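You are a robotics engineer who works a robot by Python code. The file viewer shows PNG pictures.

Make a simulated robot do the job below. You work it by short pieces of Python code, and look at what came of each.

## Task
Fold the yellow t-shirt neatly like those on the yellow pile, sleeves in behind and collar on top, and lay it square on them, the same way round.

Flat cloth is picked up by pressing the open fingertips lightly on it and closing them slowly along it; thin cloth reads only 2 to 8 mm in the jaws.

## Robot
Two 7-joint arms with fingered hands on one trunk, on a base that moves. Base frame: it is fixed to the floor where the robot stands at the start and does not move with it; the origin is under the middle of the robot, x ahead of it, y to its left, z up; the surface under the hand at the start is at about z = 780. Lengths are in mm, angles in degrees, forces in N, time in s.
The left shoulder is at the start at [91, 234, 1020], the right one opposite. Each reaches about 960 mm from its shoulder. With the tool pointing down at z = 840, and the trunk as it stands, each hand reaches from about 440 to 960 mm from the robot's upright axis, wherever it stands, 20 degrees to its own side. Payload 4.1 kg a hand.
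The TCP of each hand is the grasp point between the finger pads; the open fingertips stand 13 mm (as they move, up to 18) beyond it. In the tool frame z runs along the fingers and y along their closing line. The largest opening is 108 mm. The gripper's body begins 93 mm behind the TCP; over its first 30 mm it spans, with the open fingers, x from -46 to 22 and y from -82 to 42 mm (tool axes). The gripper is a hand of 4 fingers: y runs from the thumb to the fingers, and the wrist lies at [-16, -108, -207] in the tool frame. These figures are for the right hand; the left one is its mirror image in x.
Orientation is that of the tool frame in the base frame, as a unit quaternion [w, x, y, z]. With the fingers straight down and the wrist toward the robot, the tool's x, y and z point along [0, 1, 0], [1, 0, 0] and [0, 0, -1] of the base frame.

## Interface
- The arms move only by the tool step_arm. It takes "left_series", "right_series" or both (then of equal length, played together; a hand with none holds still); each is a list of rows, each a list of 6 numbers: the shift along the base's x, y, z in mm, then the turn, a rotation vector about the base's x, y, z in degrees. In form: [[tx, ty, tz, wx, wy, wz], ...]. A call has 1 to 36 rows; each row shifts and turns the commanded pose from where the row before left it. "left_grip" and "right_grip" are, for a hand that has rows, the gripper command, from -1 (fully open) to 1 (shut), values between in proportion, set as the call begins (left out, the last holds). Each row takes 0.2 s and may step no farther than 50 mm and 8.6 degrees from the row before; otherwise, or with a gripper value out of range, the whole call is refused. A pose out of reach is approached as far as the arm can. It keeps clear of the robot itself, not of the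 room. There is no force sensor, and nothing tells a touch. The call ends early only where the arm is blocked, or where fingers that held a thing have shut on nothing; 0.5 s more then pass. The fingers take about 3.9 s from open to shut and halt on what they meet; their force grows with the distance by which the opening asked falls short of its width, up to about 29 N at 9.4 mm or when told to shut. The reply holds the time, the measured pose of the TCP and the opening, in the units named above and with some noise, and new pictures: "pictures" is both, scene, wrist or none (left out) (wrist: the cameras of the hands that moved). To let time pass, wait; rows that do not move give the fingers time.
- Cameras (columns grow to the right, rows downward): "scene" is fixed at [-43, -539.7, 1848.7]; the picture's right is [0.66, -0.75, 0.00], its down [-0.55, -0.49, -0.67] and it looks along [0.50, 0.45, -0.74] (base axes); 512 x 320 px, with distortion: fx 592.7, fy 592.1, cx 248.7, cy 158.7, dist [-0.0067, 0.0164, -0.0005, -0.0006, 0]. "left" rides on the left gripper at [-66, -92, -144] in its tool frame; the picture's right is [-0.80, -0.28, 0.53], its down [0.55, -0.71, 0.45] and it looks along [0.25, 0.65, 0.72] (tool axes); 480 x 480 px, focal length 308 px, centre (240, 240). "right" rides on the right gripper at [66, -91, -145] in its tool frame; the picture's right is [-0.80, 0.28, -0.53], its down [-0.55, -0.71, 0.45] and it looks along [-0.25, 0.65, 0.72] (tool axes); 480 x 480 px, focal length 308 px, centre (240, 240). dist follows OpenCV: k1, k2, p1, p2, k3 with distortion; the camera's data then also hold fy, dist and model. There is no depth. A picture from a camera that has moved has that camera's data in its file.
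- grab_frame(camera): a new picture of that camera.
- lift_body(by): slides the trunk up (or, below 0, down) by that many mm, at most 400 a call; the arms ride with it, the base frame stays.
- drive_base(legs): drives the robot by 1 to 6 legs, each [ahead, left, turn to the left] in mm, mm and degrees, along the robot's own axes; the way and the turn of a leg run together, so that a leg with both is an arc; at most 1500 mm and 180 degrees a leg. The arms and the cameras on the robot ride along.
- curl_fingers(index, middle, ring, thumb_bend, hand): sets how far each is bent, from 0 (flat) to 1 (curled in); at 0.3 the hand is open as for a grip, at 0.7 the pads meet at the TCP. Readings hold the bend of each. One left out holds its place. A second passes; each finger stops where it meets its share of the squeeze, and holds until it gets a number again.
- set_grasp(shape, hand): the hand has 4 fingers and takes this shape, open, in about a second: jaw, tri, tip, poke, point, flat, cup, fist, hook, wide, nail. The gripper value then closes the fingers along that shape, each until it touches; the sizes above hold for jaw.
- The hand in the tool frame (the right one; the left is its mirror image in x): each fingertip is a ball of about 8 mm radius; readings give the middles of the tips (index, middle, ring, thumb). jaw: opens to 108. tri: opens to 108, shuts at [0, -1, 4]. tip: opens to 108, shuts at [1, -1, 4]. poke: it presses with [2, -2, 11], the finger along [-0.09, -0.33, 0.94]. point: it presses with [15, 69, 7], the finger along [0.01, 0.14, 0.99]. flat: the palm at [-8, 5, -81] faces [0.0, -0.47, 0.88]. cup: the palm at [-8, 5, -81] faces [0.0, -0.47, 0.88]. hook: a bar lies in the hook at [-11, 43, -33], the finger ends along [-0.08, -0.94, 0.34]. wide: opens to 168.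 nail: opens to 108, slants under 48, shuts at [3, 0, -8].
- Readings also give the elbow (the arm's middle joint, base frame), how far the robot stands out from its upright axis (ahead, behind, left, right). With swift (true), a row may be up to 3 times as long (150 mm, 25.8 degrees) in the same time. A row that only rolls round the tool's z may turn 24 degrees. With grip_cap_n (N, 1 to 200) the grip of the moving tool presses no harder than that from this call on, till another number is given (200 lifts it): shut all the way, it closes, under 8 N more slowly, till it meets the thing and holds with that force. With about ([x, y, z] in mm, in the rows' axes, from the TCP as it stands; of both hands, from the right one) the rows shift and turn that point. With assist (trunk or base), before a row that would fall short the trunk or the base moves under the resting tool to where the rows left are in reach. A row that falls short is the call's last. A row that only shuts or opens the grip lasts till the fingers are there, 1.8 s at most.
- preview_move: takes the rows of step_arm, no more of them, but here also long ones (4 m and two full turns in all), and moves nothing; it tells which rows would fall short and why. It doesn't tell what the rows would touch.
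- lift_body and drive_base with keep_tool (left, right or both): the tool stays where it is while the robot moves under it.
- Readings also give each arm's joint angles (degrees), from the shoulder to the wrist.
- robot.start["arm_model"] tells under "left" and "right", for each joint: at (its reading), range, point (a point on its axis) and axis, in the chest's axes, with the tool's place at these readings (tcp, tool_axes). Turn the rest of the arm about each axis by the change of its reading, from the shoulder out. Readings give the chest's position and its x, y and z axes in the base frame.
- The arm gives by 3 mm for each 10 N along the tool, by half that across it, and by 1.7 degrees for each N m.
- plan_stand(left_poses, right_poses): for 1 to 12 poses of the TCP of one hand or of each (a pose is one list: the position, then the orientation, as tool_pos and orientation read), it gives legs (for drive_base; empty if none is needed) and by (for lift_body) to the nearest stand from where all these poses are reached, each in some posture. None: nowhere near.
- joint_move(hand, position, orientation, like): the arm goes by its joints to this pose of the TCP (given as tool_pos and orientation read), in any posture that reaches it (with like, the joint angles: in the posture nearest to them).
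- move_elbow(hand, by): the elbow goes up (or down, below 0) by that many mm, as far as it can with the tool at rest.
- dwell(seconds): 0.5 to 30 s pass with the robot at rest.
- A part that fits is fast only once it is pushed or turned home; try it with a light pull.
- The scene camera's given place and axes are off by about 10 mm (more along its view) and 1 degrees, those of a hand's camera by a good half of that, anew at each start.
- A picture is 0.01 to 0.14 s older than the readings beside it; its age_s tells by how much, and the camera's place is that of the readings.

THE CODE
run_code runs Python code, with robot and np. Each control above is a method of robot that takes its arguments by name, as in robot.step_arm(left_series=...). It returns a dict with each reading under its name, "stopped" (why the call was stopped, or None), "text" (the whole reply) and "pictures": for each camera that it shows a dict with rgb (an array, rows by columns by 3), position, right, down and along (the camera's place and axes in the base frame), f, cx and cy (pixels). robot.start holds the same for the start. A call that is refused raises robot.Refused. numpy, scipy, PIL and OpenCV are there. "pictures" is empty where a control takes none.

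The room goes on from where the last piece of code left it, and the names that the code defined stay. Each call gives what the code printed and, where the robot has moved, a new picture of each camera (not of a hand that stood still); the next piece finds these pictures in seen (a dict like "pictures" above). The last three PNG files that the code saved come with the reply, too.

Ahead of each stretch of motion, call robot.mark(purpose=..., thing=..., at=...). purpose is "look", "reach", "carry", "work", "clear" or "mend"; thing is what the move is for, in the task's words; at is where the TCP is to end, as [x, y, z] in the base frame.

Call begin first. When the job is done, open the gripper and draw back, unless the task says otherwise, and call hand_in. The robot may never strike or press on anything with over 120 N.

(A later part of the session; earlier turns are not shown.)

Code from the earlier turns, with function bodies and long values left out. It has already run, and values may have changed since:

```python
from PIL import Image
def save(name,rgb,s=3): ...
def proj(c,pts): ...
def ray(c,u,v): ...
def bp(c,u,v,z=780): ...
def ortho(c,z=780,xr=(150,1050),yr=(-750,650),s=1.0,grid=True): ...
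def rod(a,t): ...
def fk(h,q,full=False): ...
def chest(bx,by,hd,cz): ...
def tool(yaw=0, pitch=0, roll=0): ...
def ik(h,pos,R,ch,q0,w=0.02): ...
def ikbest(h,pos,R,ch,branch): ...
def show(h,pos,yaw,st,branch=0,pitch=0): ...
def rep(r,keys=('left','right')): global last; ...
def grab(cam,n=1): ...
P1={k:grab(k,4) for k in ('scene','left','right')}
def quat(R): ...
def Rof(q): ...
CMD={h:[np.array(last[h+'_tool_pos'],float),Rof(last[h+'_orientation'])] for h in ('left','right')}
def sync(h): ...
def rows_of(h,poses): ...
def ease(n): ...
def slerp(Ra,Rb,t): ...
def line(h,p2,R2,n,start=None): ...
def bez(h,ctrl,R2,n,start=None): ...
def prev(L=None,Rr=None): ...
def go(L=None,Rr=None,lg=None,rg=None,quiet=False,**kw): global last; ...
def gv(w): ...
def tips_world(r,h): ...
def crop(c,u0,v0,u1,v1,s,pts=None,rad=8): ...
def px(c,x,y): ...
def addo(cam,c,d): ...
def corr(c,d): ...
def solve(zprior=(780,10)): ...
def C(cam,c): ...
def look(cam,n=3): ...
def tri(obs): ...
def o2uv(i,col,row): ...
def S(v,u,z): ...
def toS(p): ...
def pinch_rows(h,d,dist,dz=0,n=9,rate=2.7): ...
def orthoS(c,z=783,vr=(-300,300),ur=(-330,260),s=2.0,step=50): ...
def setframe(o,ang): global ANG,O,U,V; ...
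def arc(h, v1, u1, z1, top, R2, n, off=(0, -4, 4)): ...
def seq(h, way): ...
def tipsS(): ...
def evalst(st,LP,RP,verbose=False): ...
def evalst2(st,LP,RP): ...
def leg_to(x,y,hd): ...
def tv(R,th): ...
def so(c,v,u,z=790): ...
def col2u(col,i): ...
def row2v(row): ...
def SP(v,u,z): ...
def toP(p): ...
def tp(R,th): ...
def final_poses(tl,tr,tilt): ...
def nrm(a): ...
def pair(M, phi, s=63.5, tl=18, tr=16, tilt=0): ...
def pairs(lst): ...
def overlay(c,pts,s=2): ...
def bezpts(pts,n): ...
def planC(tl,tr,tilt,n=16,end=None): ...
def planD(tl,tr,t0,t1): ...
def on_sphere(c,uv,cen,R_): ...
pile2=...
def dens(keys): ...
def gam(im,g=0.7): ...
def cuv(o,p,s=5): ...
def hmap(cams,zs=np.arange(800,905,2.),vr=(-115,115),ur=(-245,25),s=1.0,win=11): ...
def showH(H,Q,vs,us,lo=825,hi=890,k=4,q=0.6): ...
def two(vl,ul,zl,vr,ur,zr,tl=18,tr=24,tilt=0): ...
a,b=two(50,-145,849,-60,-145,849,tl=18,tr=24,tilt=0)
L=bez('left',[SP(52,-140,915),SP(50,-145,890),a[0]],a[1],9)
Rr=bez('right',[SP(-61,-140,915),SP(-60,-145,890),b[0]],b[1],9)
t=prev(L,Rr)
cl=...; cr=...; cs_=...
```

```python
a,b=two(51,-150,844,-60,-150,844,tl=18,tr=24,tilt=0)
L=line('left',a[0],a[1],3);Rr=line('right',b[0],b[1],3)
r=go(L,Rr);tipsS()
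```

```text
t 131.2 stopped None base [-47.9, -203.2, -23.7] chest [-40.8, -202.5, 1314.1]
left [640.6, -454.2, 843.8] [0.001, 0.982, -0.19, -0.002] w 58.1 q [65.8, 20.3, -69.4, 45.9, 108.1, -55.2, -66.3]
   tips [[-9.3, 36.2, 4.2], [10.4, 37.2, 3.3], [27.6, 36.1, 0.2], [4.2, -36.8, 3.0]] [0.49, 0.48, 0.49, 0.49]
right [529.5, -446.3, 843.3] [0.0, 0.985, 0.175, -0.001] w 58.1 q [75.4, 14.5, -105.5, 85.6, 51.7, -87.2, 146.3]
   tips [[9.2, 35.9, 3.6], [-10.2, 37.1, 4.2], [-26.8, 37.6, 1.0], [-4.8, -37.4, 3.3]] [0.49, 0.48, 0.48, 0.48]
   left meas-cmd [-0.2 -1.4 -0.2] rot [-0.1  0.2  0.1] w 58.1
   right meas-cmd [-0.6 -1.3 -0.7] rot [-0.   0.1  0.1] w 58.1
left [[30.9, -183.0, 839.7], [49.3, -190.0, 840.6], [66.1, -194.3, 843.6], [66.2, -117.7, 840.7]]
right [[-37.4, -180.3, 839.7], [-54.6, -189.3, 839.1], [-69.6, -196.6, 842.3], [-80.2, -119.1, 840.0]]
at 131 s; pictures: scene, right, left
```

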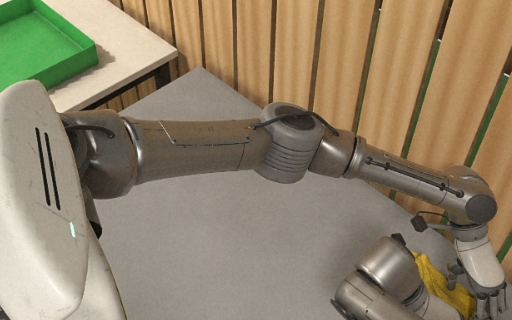

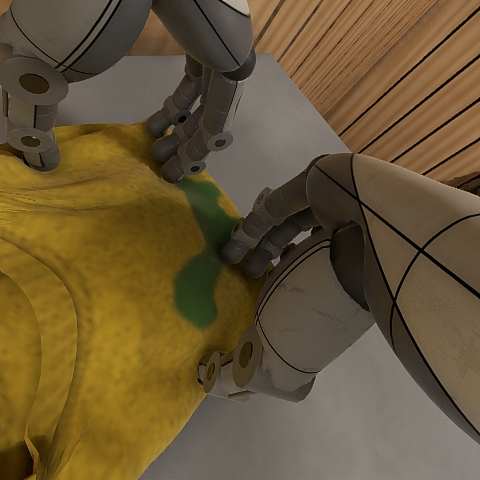

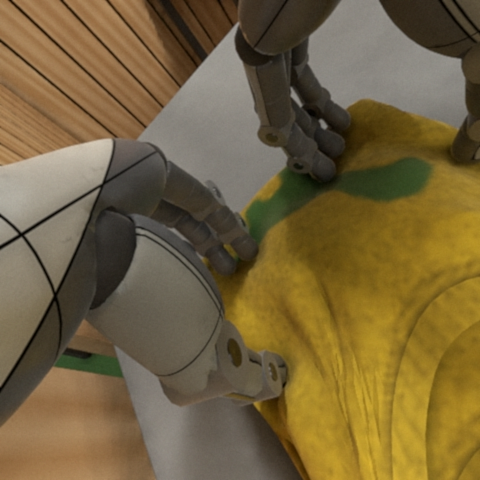

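```python
a,b=two(52,-152,840,-60,-152,840.5,tl=18,tr=24,tilt=0)
L=line('left',a[0],a[1],3);Rr=line('right',b[0],b[1],3)
r=go(L+[L[-1]]*3,Rr+[Rr[-1]]*3);tipsS()
```

```text
t 133.0 stopped None base [-47.9, -203.2, -23.7] chest [-40.9, -202.4, 1314.1]
left [641.5, -456.5, 840.1] [0.001, 0.982, -0.19, -0.001] w 58.1 q [65.8, 19.0, -68.9, 43.5, 108.2, -55.7, -67.7]
   tips [[-8.9, 37.1, 4.0], [10.4, 37.2, 3.3], [27.6, 36.1, 0.2], [4.2, -36.8, 3.0]] [0.48, 0.49, 0.49, 0.5]
right [529.7, -448.4, 840.0] [0.0, 0.984, 0.175, -0.001] w 58.1 q [75.1, 14.5, -105.7, 85.2, 51.4, -86.8, 146.1]
   tips [[8.2, 37.2, 4.4], [-10.2, 37.1, 4.2], [-26.8, 37.6, 1.0], [-4.8, -37.4, 3.3]] [0.48, 0.49, 0.48, 0.49]
   left meas-cmd [-0.2 -1.6  0.1] rot [-0.1  0.1  0.1] w 58.1
   right meas-cmd [-0.2 -1.4 -0.5] rot [-0.   0.1  0.2] w 58.1
left [[32.1, -186.2, 836.2], [50.4, -192.3, 836.9], [67.1, -196.5, 839.9], [67.2, -119.9, 837.0]]
right [[-37.4, -184.0, 835.6], [-54.3, -191.4, 835.8], [-69.2, -198.6, 839.0], [-79.8, -121.2, 836.7]]
at 133 s; pictures: scene, right, left
```

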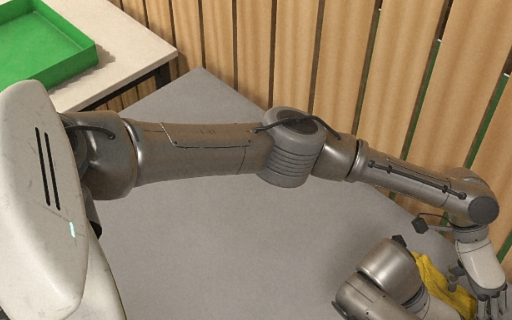

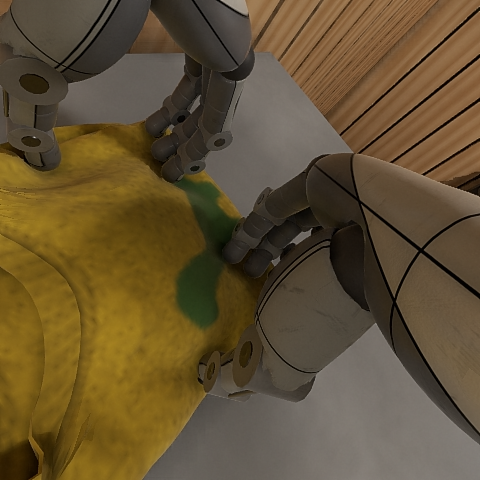

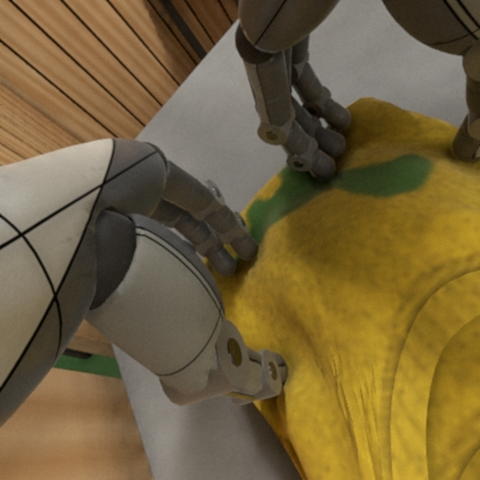

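```python
a,b=two(75,-20,985,-80,-20,985,tl=16,tr=26,tilt=0)
L=bez('left',[SP(52,-152,930),SP(60,-110,975),a[0]],a[1],11);Rr=bez('right',[SP(-60,-152,930),SP(-66,-110,975),b[0]],b[1],11)
t=prev(L,Rr)
if 'every row' in t:
    robot.mark(purpose='clear',thing='folded yellow t-shirt on the yellow pile',at=[float(x) for x in a[0]])
    r=go(L,Rr)
    cs_=look('scene');cl=look('left',5);cr=look('right',5)
    Image.fromarray(gam(np.hstack([orthoS(c,z=850,vr=(-120,120),ur=(-250,30),s=3.2,step=25) for c in (cl,cr)]))).save('a.png')
    Image.fromarray(showH(*hmap([cl,cr]))).save('b.png')
    Image.fromarray(gam(orthoS(cs_,z=850,vr=(-120,120),ur=(-250,30),s=3.2,step=25))).save('c.png')
```

```text
left_series 11 max step 25.2 0.2
right_series 11 max step 25.1 0.2
every row is in reach
left fingertips at the last pose, as now bent (base frame): [[652.0, -357.0, 981.0], [669.0, -363.0, 981.0], [687.0, -370.0, 985.0], [690.0, -292.0, 982.0]]
right fingertips at the last pose, as now bent (base frame): [[540.0, -346.0, 981.0], [523.0, -353.0, 981.0], [508.0, -359.0, 984.0], [501.0, -282.0, 982.0]]
t 139.6 stopped None base [-47.9, -203.2, -23.7] chest [-40.1, -200.9, 1314.8]
left [673.3, -325.0, 984.9] [0.001, 0.984, -0.176, 0.002] w 57.1 q [69.6, 48.4, -70.7, 77.4, 113.5, -57.7, -55.3]
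   tips [[-9.4, 36.0, 3.3], [10.0, 35.8, 4.1], [27.6, 36.1, 0.2], [4.2, -36.8, 3.0]] [0.49, 0.49, 0.49, 0.48]
right [519.6, -314.2, 984.7] [0.001, 0.982, 0.188, 0.001] w 58.1 q [87.8, 7.1, -93.7, 94.1, 64.7, -102.7, 151.2]
   tips [[8.7, 36.6, 5.5], [-10.2, 37.1, 4.2], [-26.8, 37.6, 1.0], [-4.8, -37.4, 3.3]] [0.48, 0.48, 0.48, 0.51]
   left meas-cmd [-0.5 -0.2 -0.1] rot [-0.2 -0.2 -0.3] w 57.1
   right meas-cmd [ 0.4 -0.2 -0.3] rot [-0.1 -0.1 -0.3] w 58.1
at 140 s; pictures: scene, right, left, a.png, b.png, c.png
```

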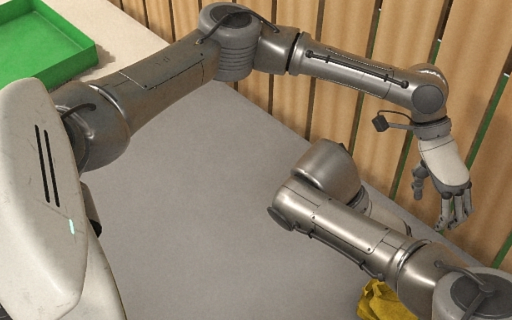

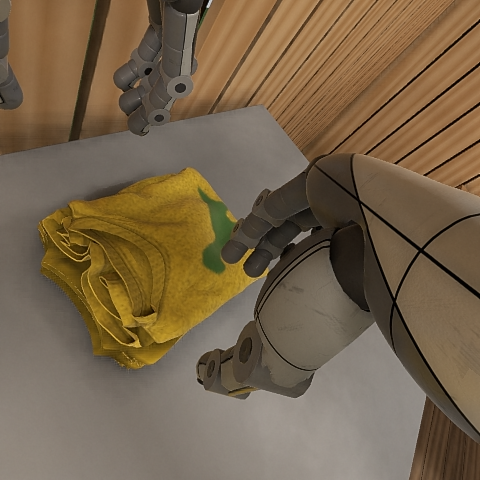

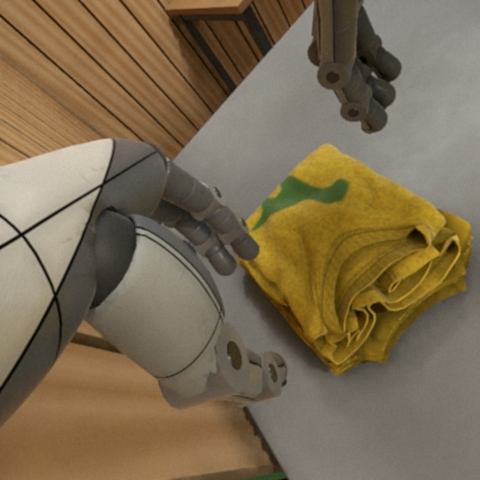

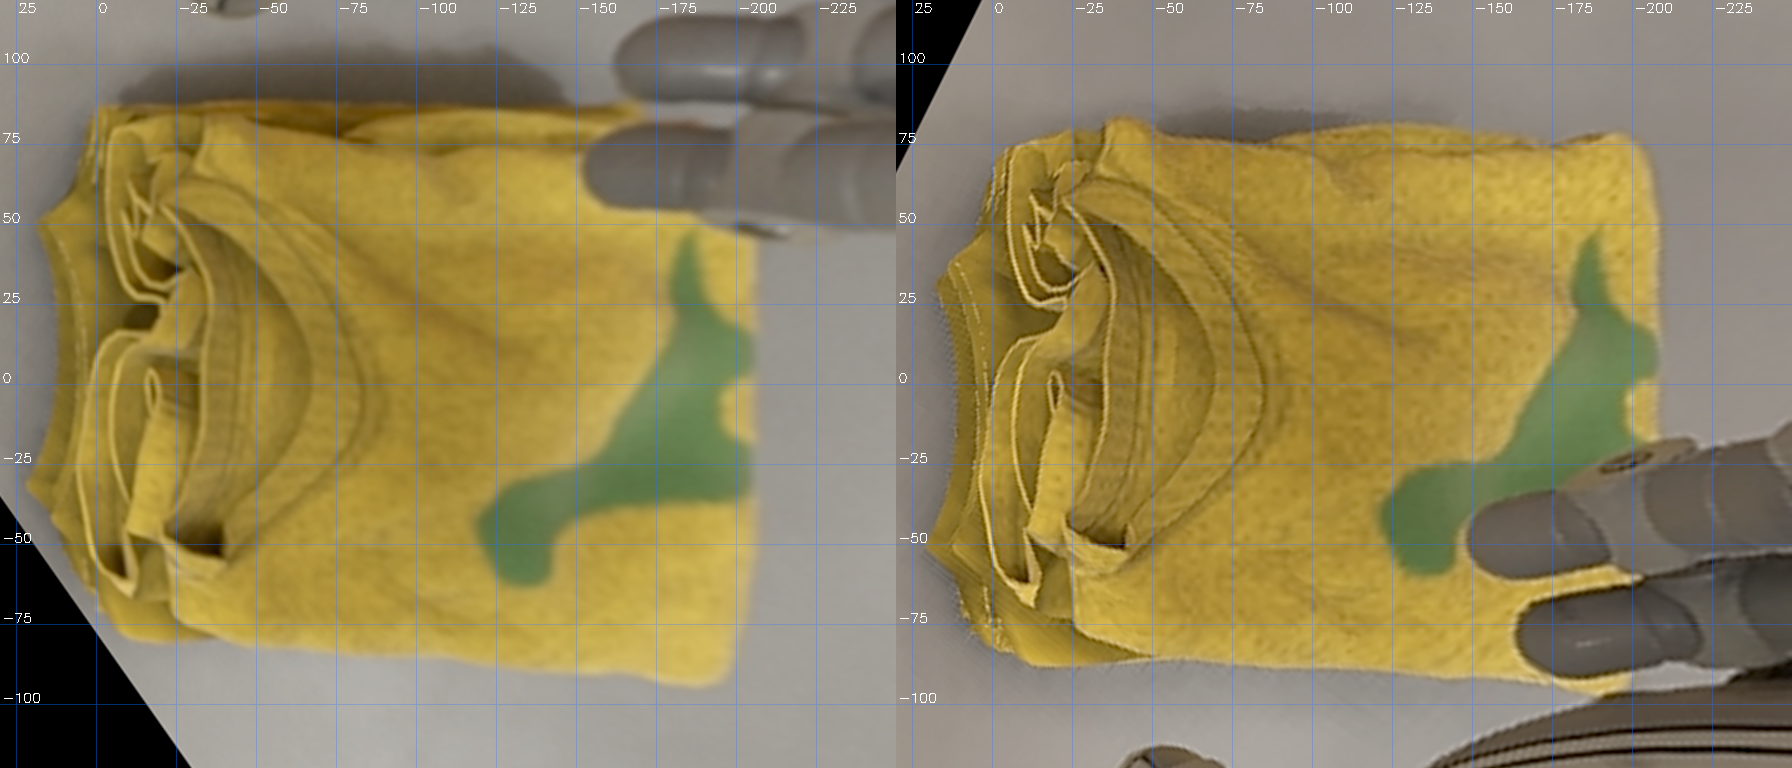

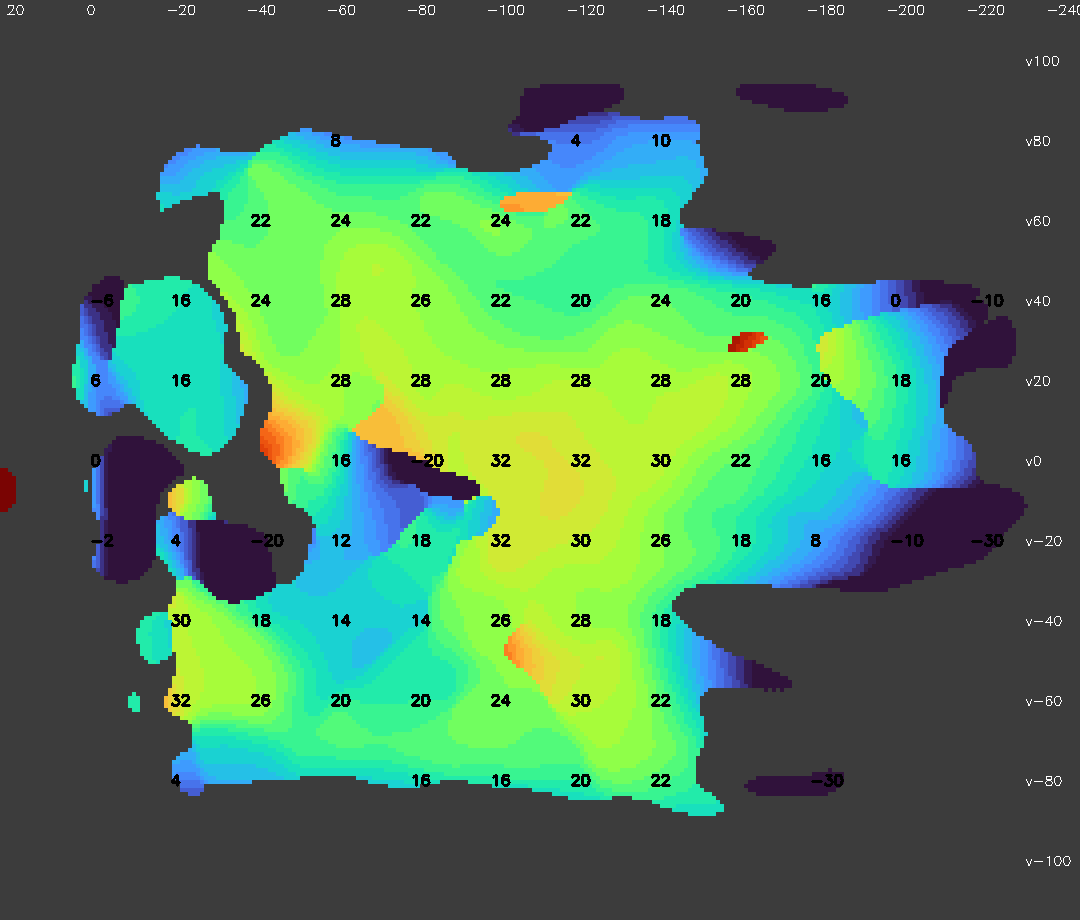

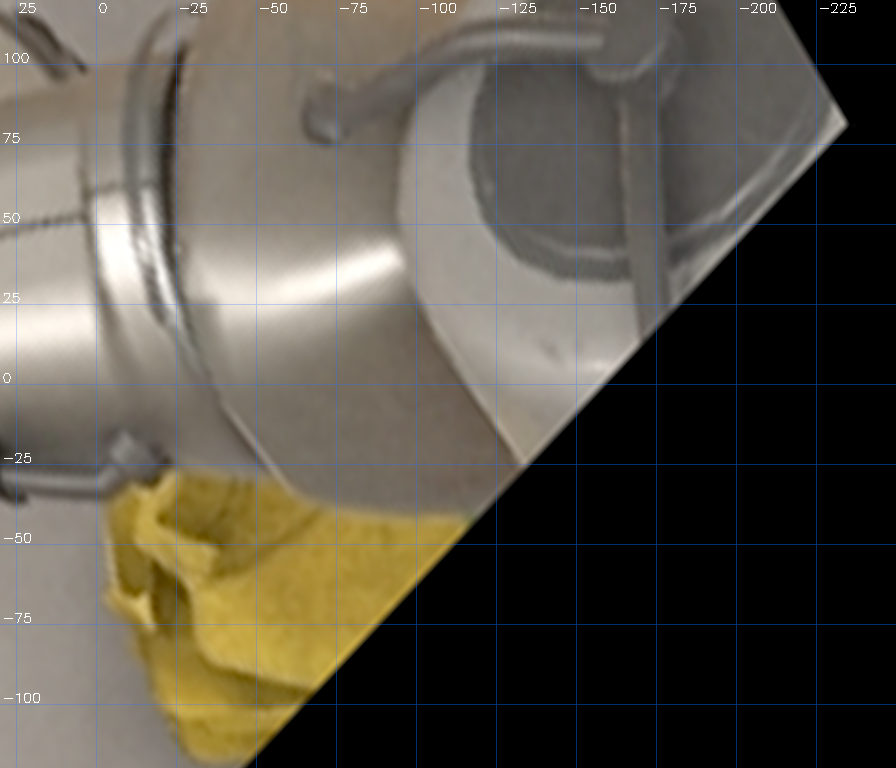

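```python
Image.fromarray(gam(crop(cl,230,130,480,390,4),0.8)).save('a.png')
Image.fromarray(gam(crop(cr,25,150,285,385,4),0.8)).save('b.png')
def ov(i,col,row,z=850): return proj([cl,cr][i],S(120-row/3.2,30-(col-896*i)/3.2,z))
for k,a,b in [('collar tip near',(164,534),(1065,524)),('collar tip far',(163,207),(1062,203)),('back neck',(212,320),(1114,312)),('front rib',(365,400),(1266,392)),('hem near',(130,595),(1031,603)),('hem far',(113,127),(1014,146)),('head',(477,525),(1378,517)),('tail',(692,235),(1593,229))]:
    p,e=tri([(cl,ov(0,*a)),(cr,ov(1,*b))]);print(k,toP(p),round(p[2]-830,1))
```

```text
collar tip near [-44.3 -18.9] 28.4
collar tip far [ 55.1 -20.2] 23.3
back neck [ 20.4 -34.3] 26.6
front rib [ -4.  -80.9] 26.6
hem near [-68.5 -13.5] 13.8
hem far [ 82.7 -11.7] 2.6
head [ -42.1 -114.9] 26.7
tail [  46.5 -182.6] 24.6
at 140 s; pictures: a.png, b.png
```

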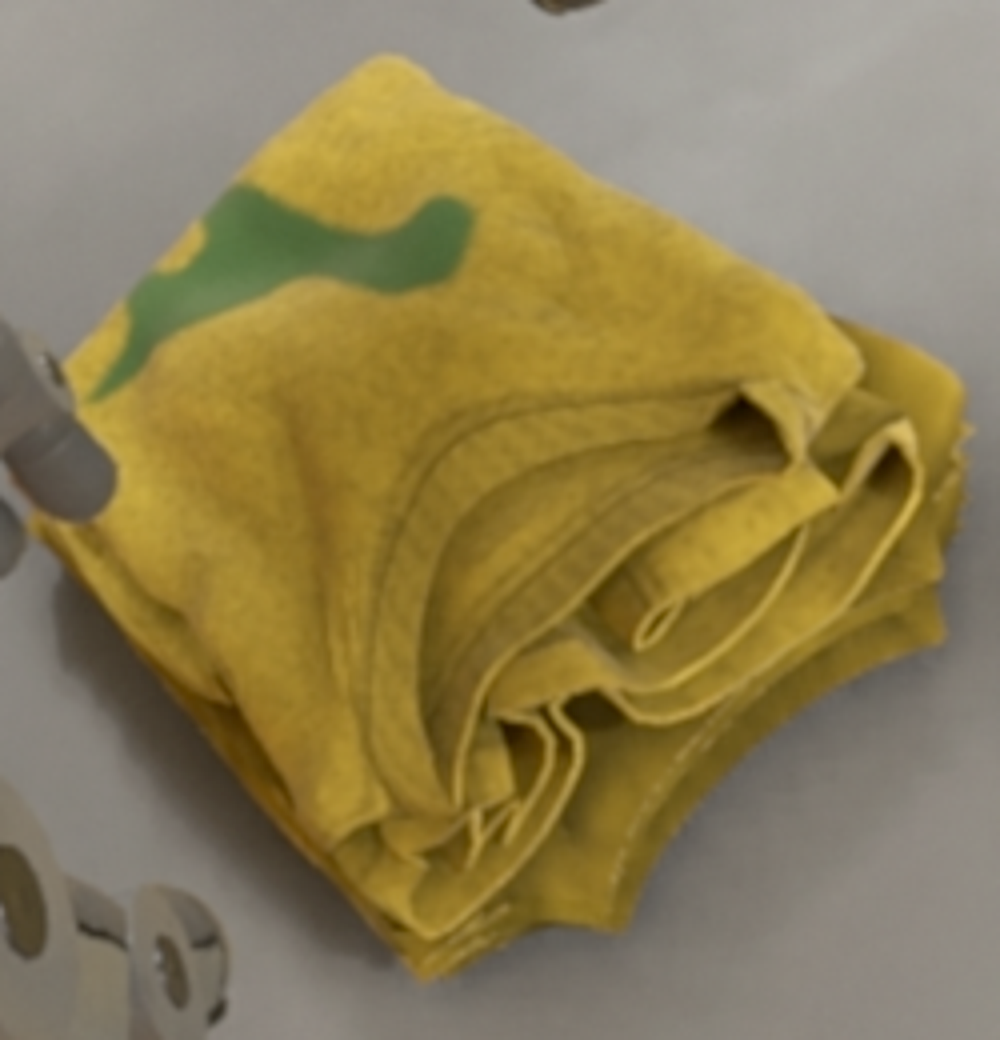

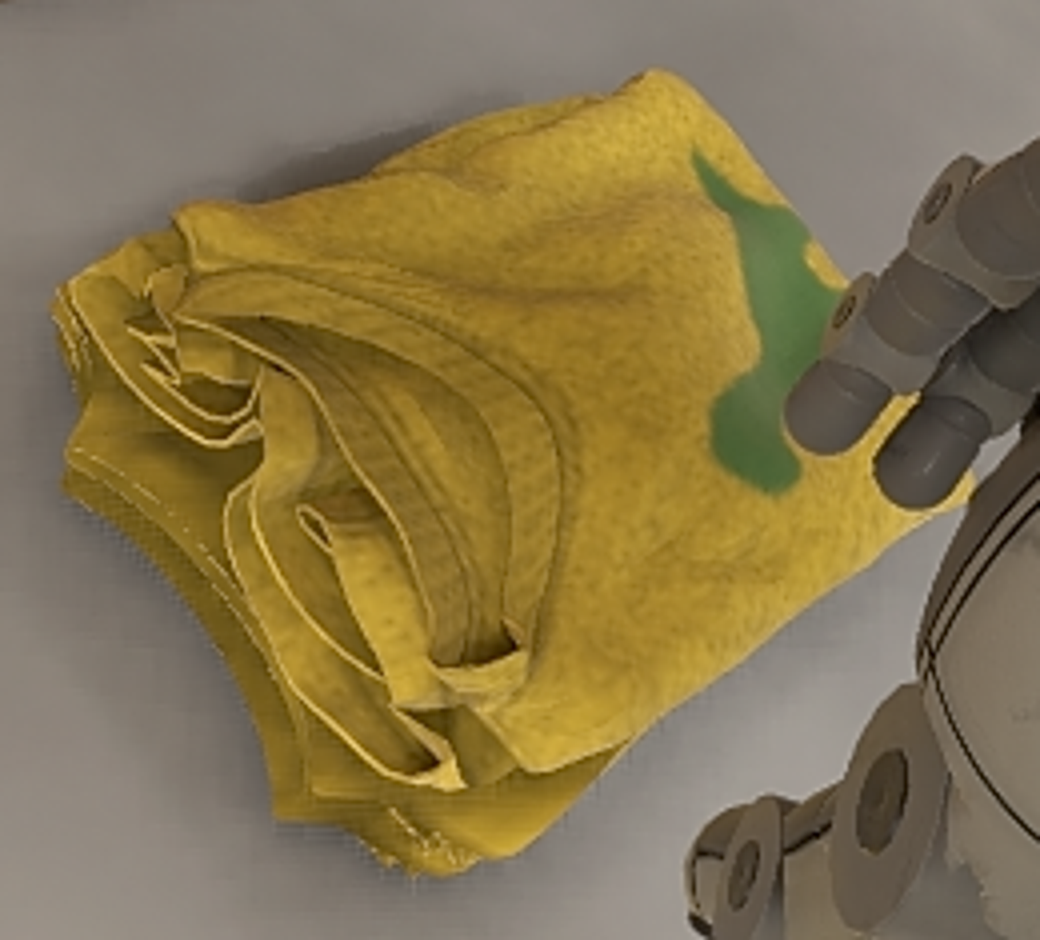

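```python
a0,b0=two(59,0,872,-58,0,872,tl=18,tr=24,tilt=-3)
a,b=two(61,7,841.5,-60,7,841.5,tl=18,tr=24,tilt=-3)
L=bez('left',[SP(60,0,930),a0[0]],a0[1],5);Rr=bez('right',[SP(-60,0,930),b0[0]],b0[1],5)
L+=line('left',a[0],a[1],5,start=L[-1]);Rr+=line('right',b[0],b[1],5,start=Rr[-1])
L+=[L[-1]]*2;Rr+=[Rr[-1]]*2
t=prev(L,Rr)
if 'every row' in t:
    robot.mark(purpose='work',thing='pat the collar end of the yellow t-shirt flat',at=[float(x) for x in a[0]])
    r=go(L,Rr);tipsS()
```

```text
left_series 12 max step 28.9 0.9
right_series 12 max step 29.2 0.9
every row is in reach
left fingertips at the last pose, as now bent (base frame): [[639.0, -327.0, 836.0], [657.0, -335.0, 835.0], [673.0, -342.0, 839.0], [679.0, -265.0, 840.0]]
right fingertips at the last pose, as now bent (base frame): [[562.0, -321.0, 835.0], [544.0, -327.0, 835.0], [528.0, -333.0, 838.0], [524.0, -256.0, 840.0]]
t 142.3 stopped None base [-47.9, -203.2, -23.7] chest [-40.5, -200.9, 1314.4]
left [661.0, -297.9, 842.1] [-0.023, 0.981, -0.191, -0.004] w 57.5 q [60.4, 40.9, -73.0, 66.4, 110.7, -54.4, -66.4]
   tips [[-9.4, 36.0, 3.3], [9.2, 37.3, 3.7], [27.6, 36.1, 0.2], [4.2, -36.8, 3.0]] [0.49, 0.48, 0.49, 0.48]
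right [540.6, -288.4, 842.0] [-0.023, 0.985, 0.173, 0.007] w 58.1 q [74.3, -4.6, -100.3, 70.3, 54.4, -91.6, 146.6]
   tips [[7.5, 36.7, 4.8], [-10.2, 37.1, 4.2], [-26.8, 37.6, 1.0], [-4.8, -37.4, 3.3]] [0.49, 0.48, 0.48, 0.5]
   left meas-cmd [-0.7 -1.   0.6] rot [-0.3  0.2 -0. ] w 57.5
   right meas-cmd [-0.4  0.   0.5] rot [-0.3 -0.1 -0.1] w 58.1
left [[40.2, -25.2, 837.4], [57.5, -32.2, 836.6], [75.4, -36.9, 839.9], [75.7, 39.7, 840.6]]
right [[-38.7, -23.2, 835.8], [-54.7, -30.8, 836.0], [-69.7, -38.1, 838.8], [-80.0, 39.4, 840.2]]
at 143 s; pictures: scene, right, left
```

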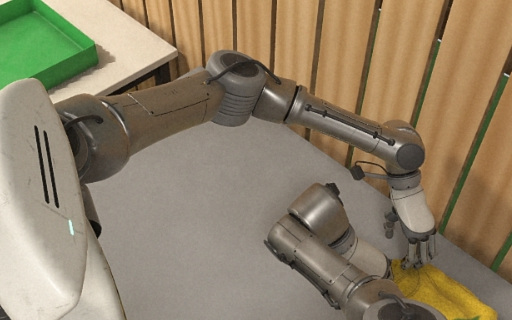

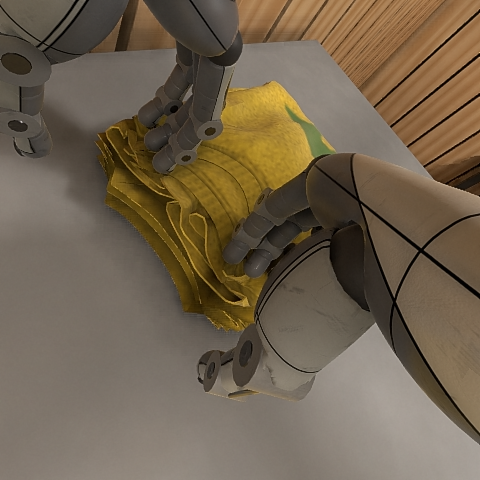

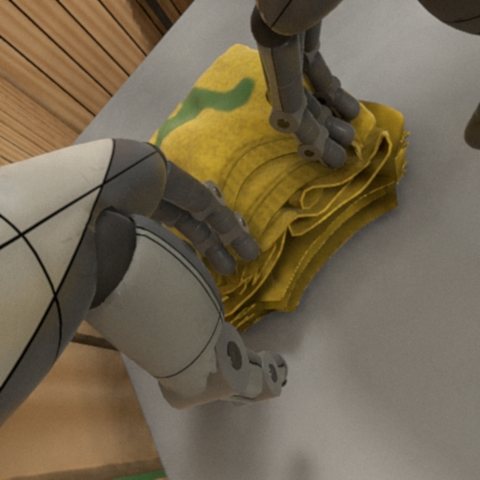

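```python
L=line('left',SP(61,7,905),CMD['left'][1],4);Rr=line('right',SP(-60,7,905),CMD['right'][1],4)
L2=bez('left',[SP(61,10,990),[590,-240,1040]],tool(-75),10,start=L[-1]);R2=bez('right',[SP(-70,0,990),[450,-400,1040]],tool(-35),10,start=Rr[-1])
t=prev(L+L2,Rr+R2)
if 'every row' in t:
    robot.mark(purpose='clear',thing='folded yellow t-shirt on the yellow pile',at=[590,-240,1040])
    r=go(L+L2,Rr+R2,lg=-1,rg=-1)
    cs_=look('scene');cl=look('left',5);cr=look('right',5)
    Image.fromarray(gam(np.hstack([orthoS(c,z=848,vr=(-130,130),ur=(-260,30),s=2.1,step=25) for c in (cs_,cl,cr)]),0.8)).save('a.png')
    Image.fromarray(gam(np.hstack([overlay(cl,pile2),overlay(cr,pile2)]),0.8)).save('b.png')
```

```text
left_series 14 max step 21.3 4.6
right_series 14 max step 25.7 4.4
every row is in reach
left fingertips at the last pose, as now bent (base frame): [[590.0, -278.0, 1036.0], [608.0, -274.0, 1036.0], [626.0, -269.0, 1040.0], [584.0, -204.0, 1037.0]]
right fingertips at the last pose, as now bent (base frame): [[484.0, -415.0, 1036.0], [474.0, -430.0, 1036.0], [465.0, -444.0, 1039.0], [417.0, -383.0, 1037.0]]
t 146.6 stopped None base [-48.0, -203.2, -23.7] chest [-41.1, -201.2, 1315.2]
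left [589.3, -240.7, 1040.2] [0.003, 0.992, 0.129, -0.001] w 106.4 q [67.8, 74.3, -80.7, 121.9, 71.2, -36.5, 18.0]
   tips [[-8.6, 61.3, 3.0], [9.9, 61.7, 3.7], [26.7, 61.9, -0.2], [7.1, -60.5, 2.7]] [0.31, 0.3, 0.3, 0.3]
right [450.1, -400.9, 1040.1] [-0.001, 0.888, 0.46, 0.002] w 107.8 q [87.1, 32.8, -95.9, 127.3, 47.0, -93.3, 129.5]
   tips [[8.5, 59.5, 4.0], [-11.1, 61.8, 3.5], [-26.9, 61.7, 0.2], [-6.9, -61.2, 2.3]] [0.31, 0.3, 0.3, 0.3]
   left meas-cmd [-0.7 -0.7  0.2] rot [-0.4  0.1 -0.2] w 106.4
   right meas-cmd [ 0.1 -0.9  0.1] rot [ 0.2 -0.2 -0.2] w 107.8
at 147 s; pictures: scene, right, left, a.png, b.png
```

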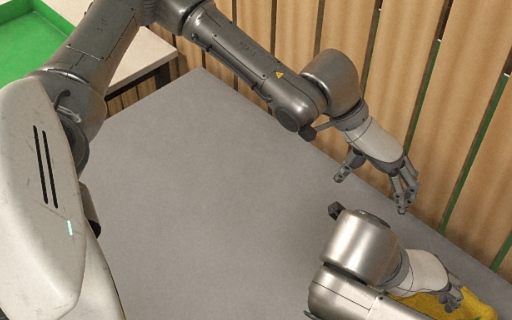

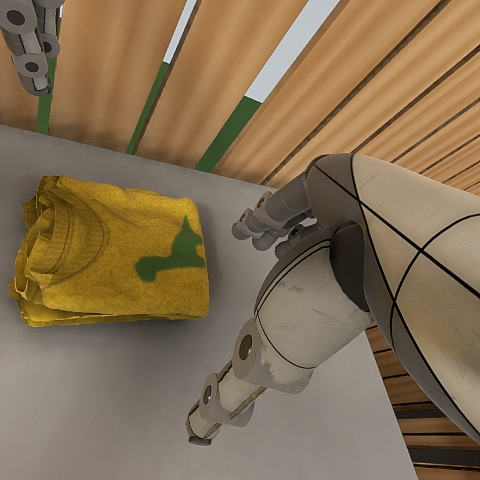

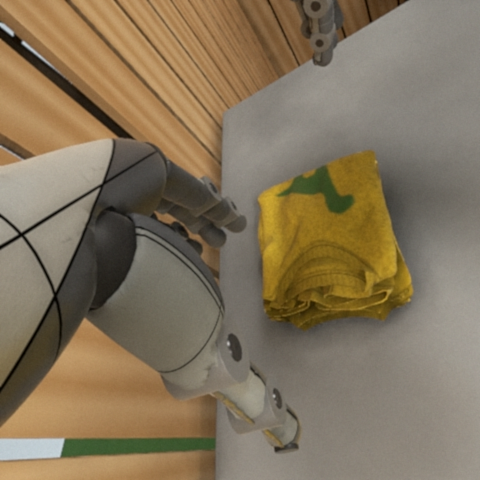

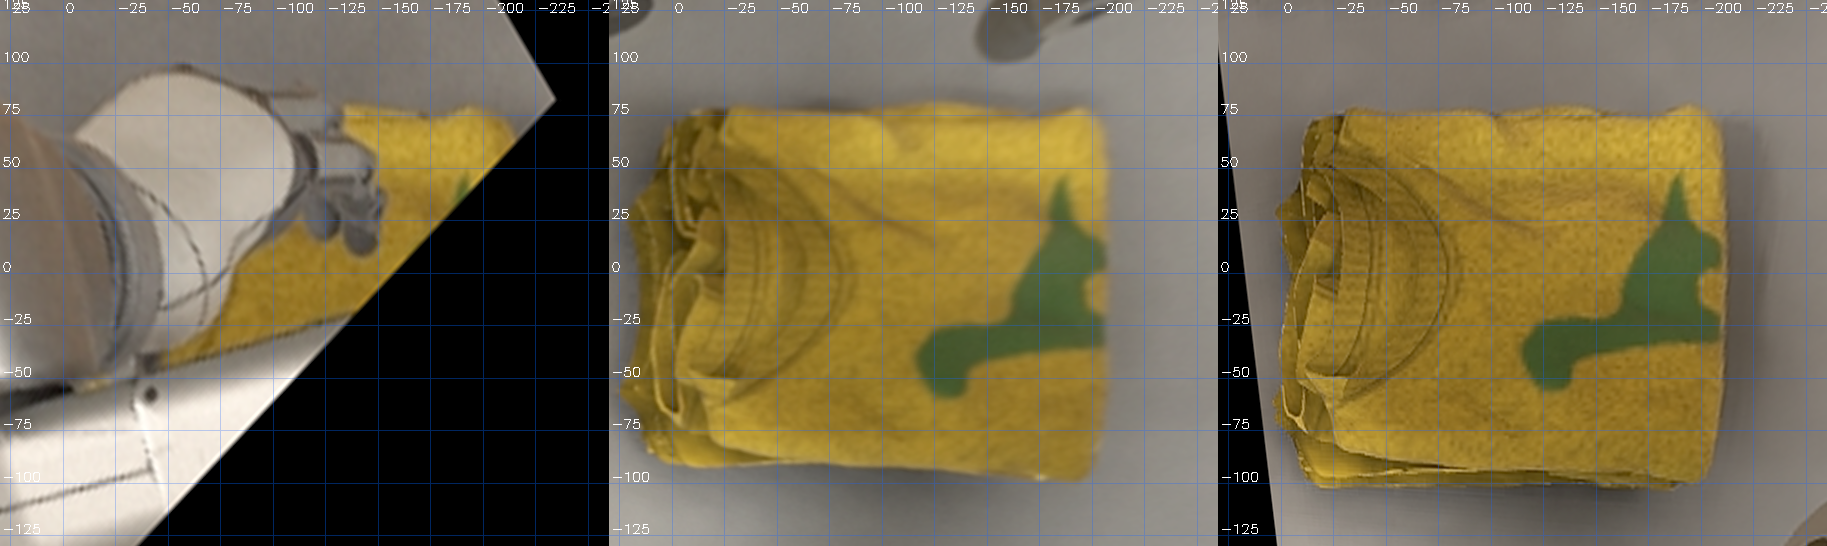

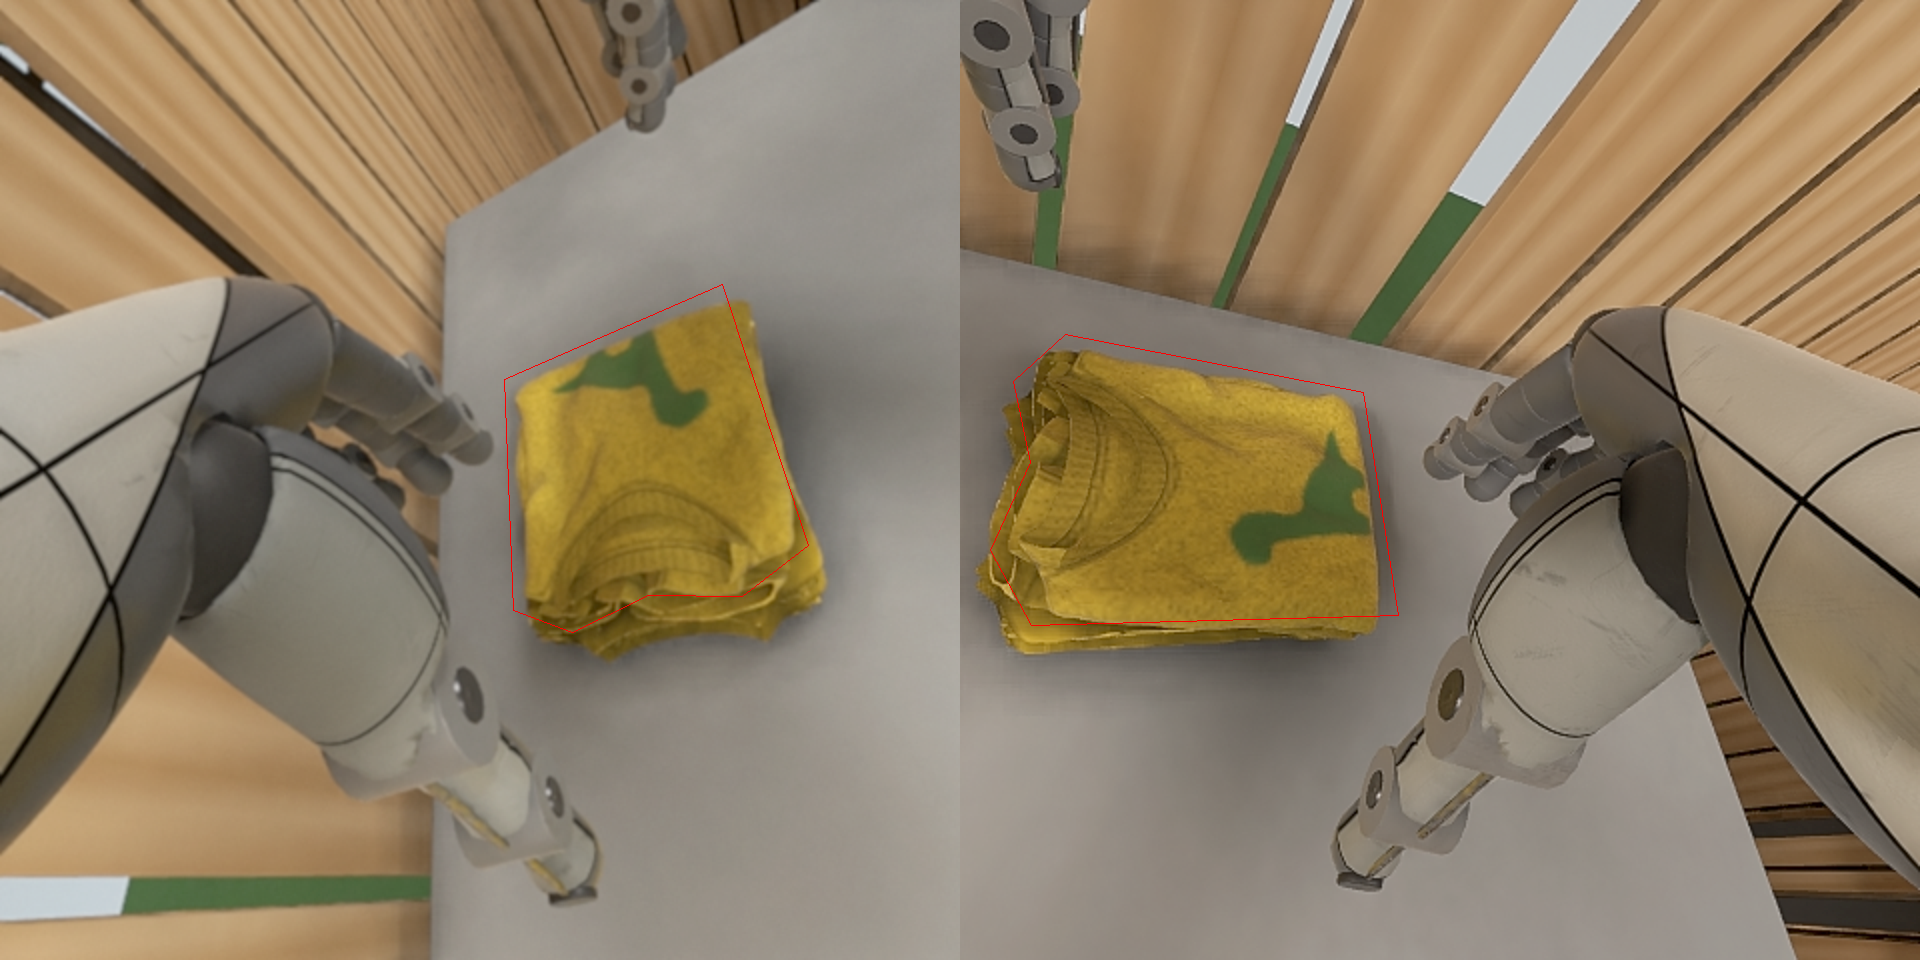

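```python
Image.fromarray(gam(np.hstack([orthoS(c,z=828,vr=(-130,130),ur=(-260,40),s=2.0,step=25) for c in (C('right',P1['right']),cr,cl)]),0.75)).save('a.png')
Image.fromarray(gam(crop(cr,0,160,225,340,6),0.8)).save('b.png')
def ov2(i,col,row): return proj([cs_,cl,cr][i],S(130-row/2.1,30-(col-609*i)/2.1,848))
for k,a,b in [('tail',(1063,177),(1680,174)),('head',(915,355),(1521,350)),('front rib',(852,265),(1458,268)),('far fold corner',(1095,112),(1700,109)),('near fold corner',(1086,478),(1701,478))]:
    p,e=tri([(cl,ov2(1,*a)),(cr,ov2(2,*b))]);print(k,toP(p),round(p[2]-830,1),e)
```

```text
tail [  48.6 -191.2] 13.9 [array([-0.7, -0.3]), array([-0.5,  0.7])]
head [ -39.6 -112.4] 23.3 [array([-0.4, -0.1]), array([-0.3,  0.4])]
front rib [  2.8 -84.6] 18.7 [array([0.6, 0.3]), array([ 0.4, -0.6])]
far fold corner [  74.2 -196.8] 22.9 [array([-0., -0.]), array([-0. ,  0.1])]
near fold corner [ -97.1 -201.8] 13.8 [array([-0.5, -0.2]), array([-0.3,  0.5])]
at 147 s; pictures: a.png, b.png
```

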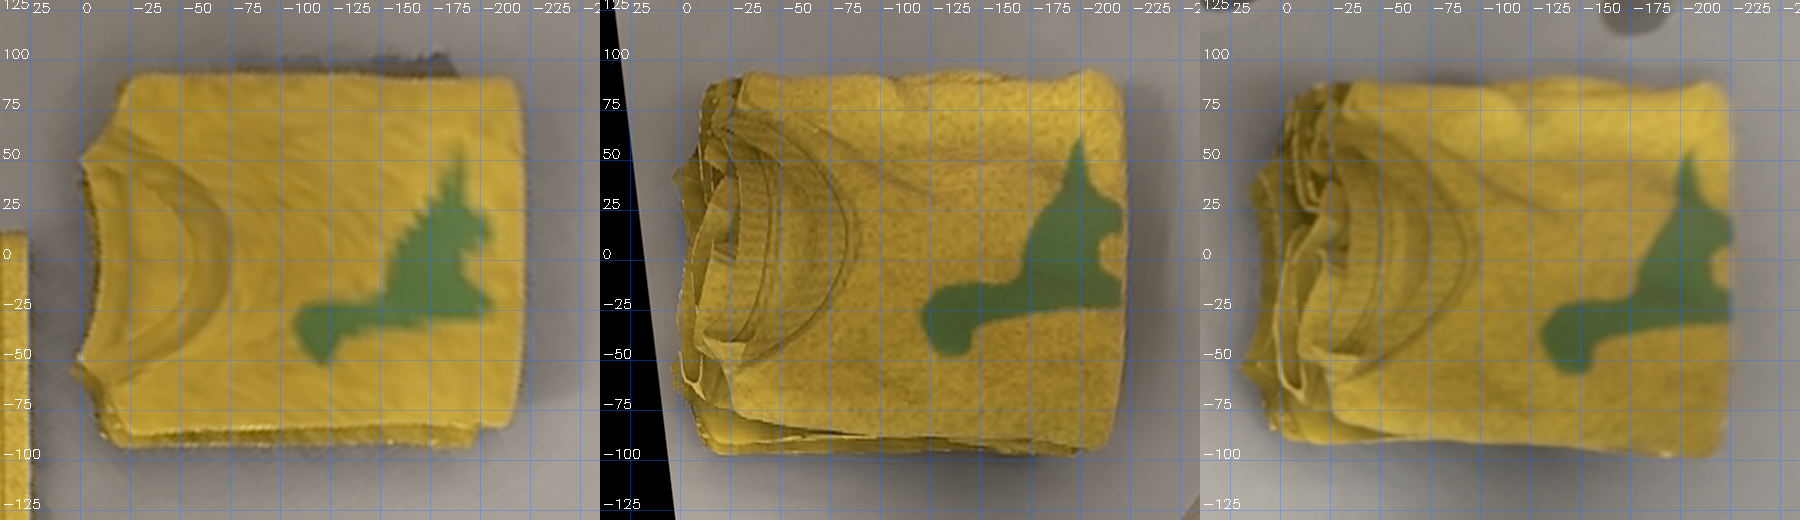

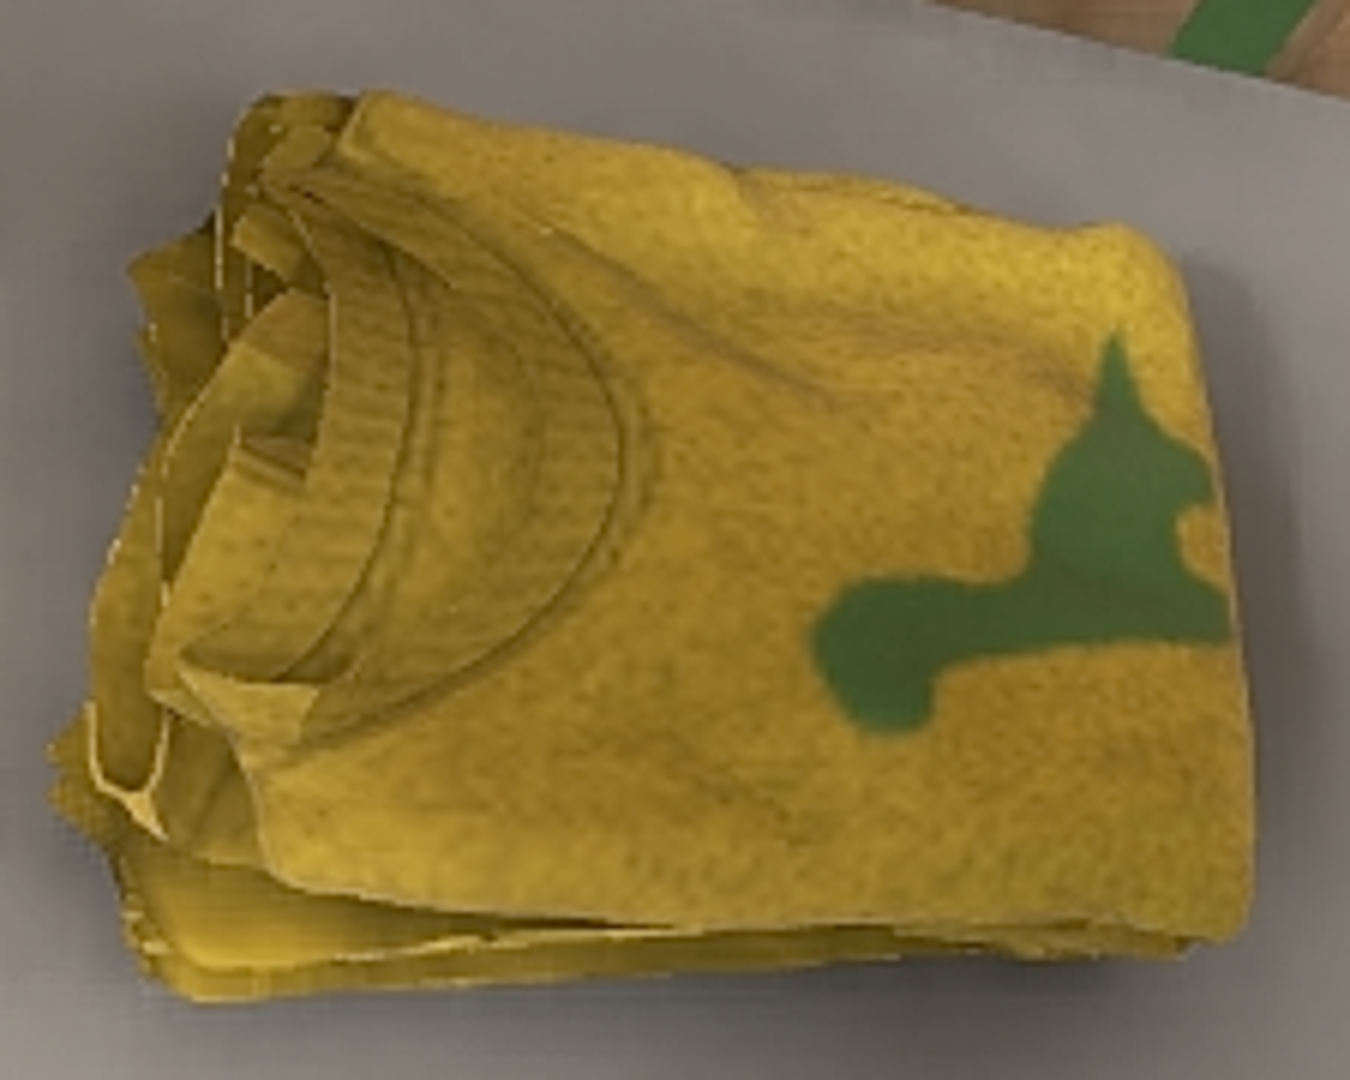

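Request:
hand_in()

```text
Handed in.
```

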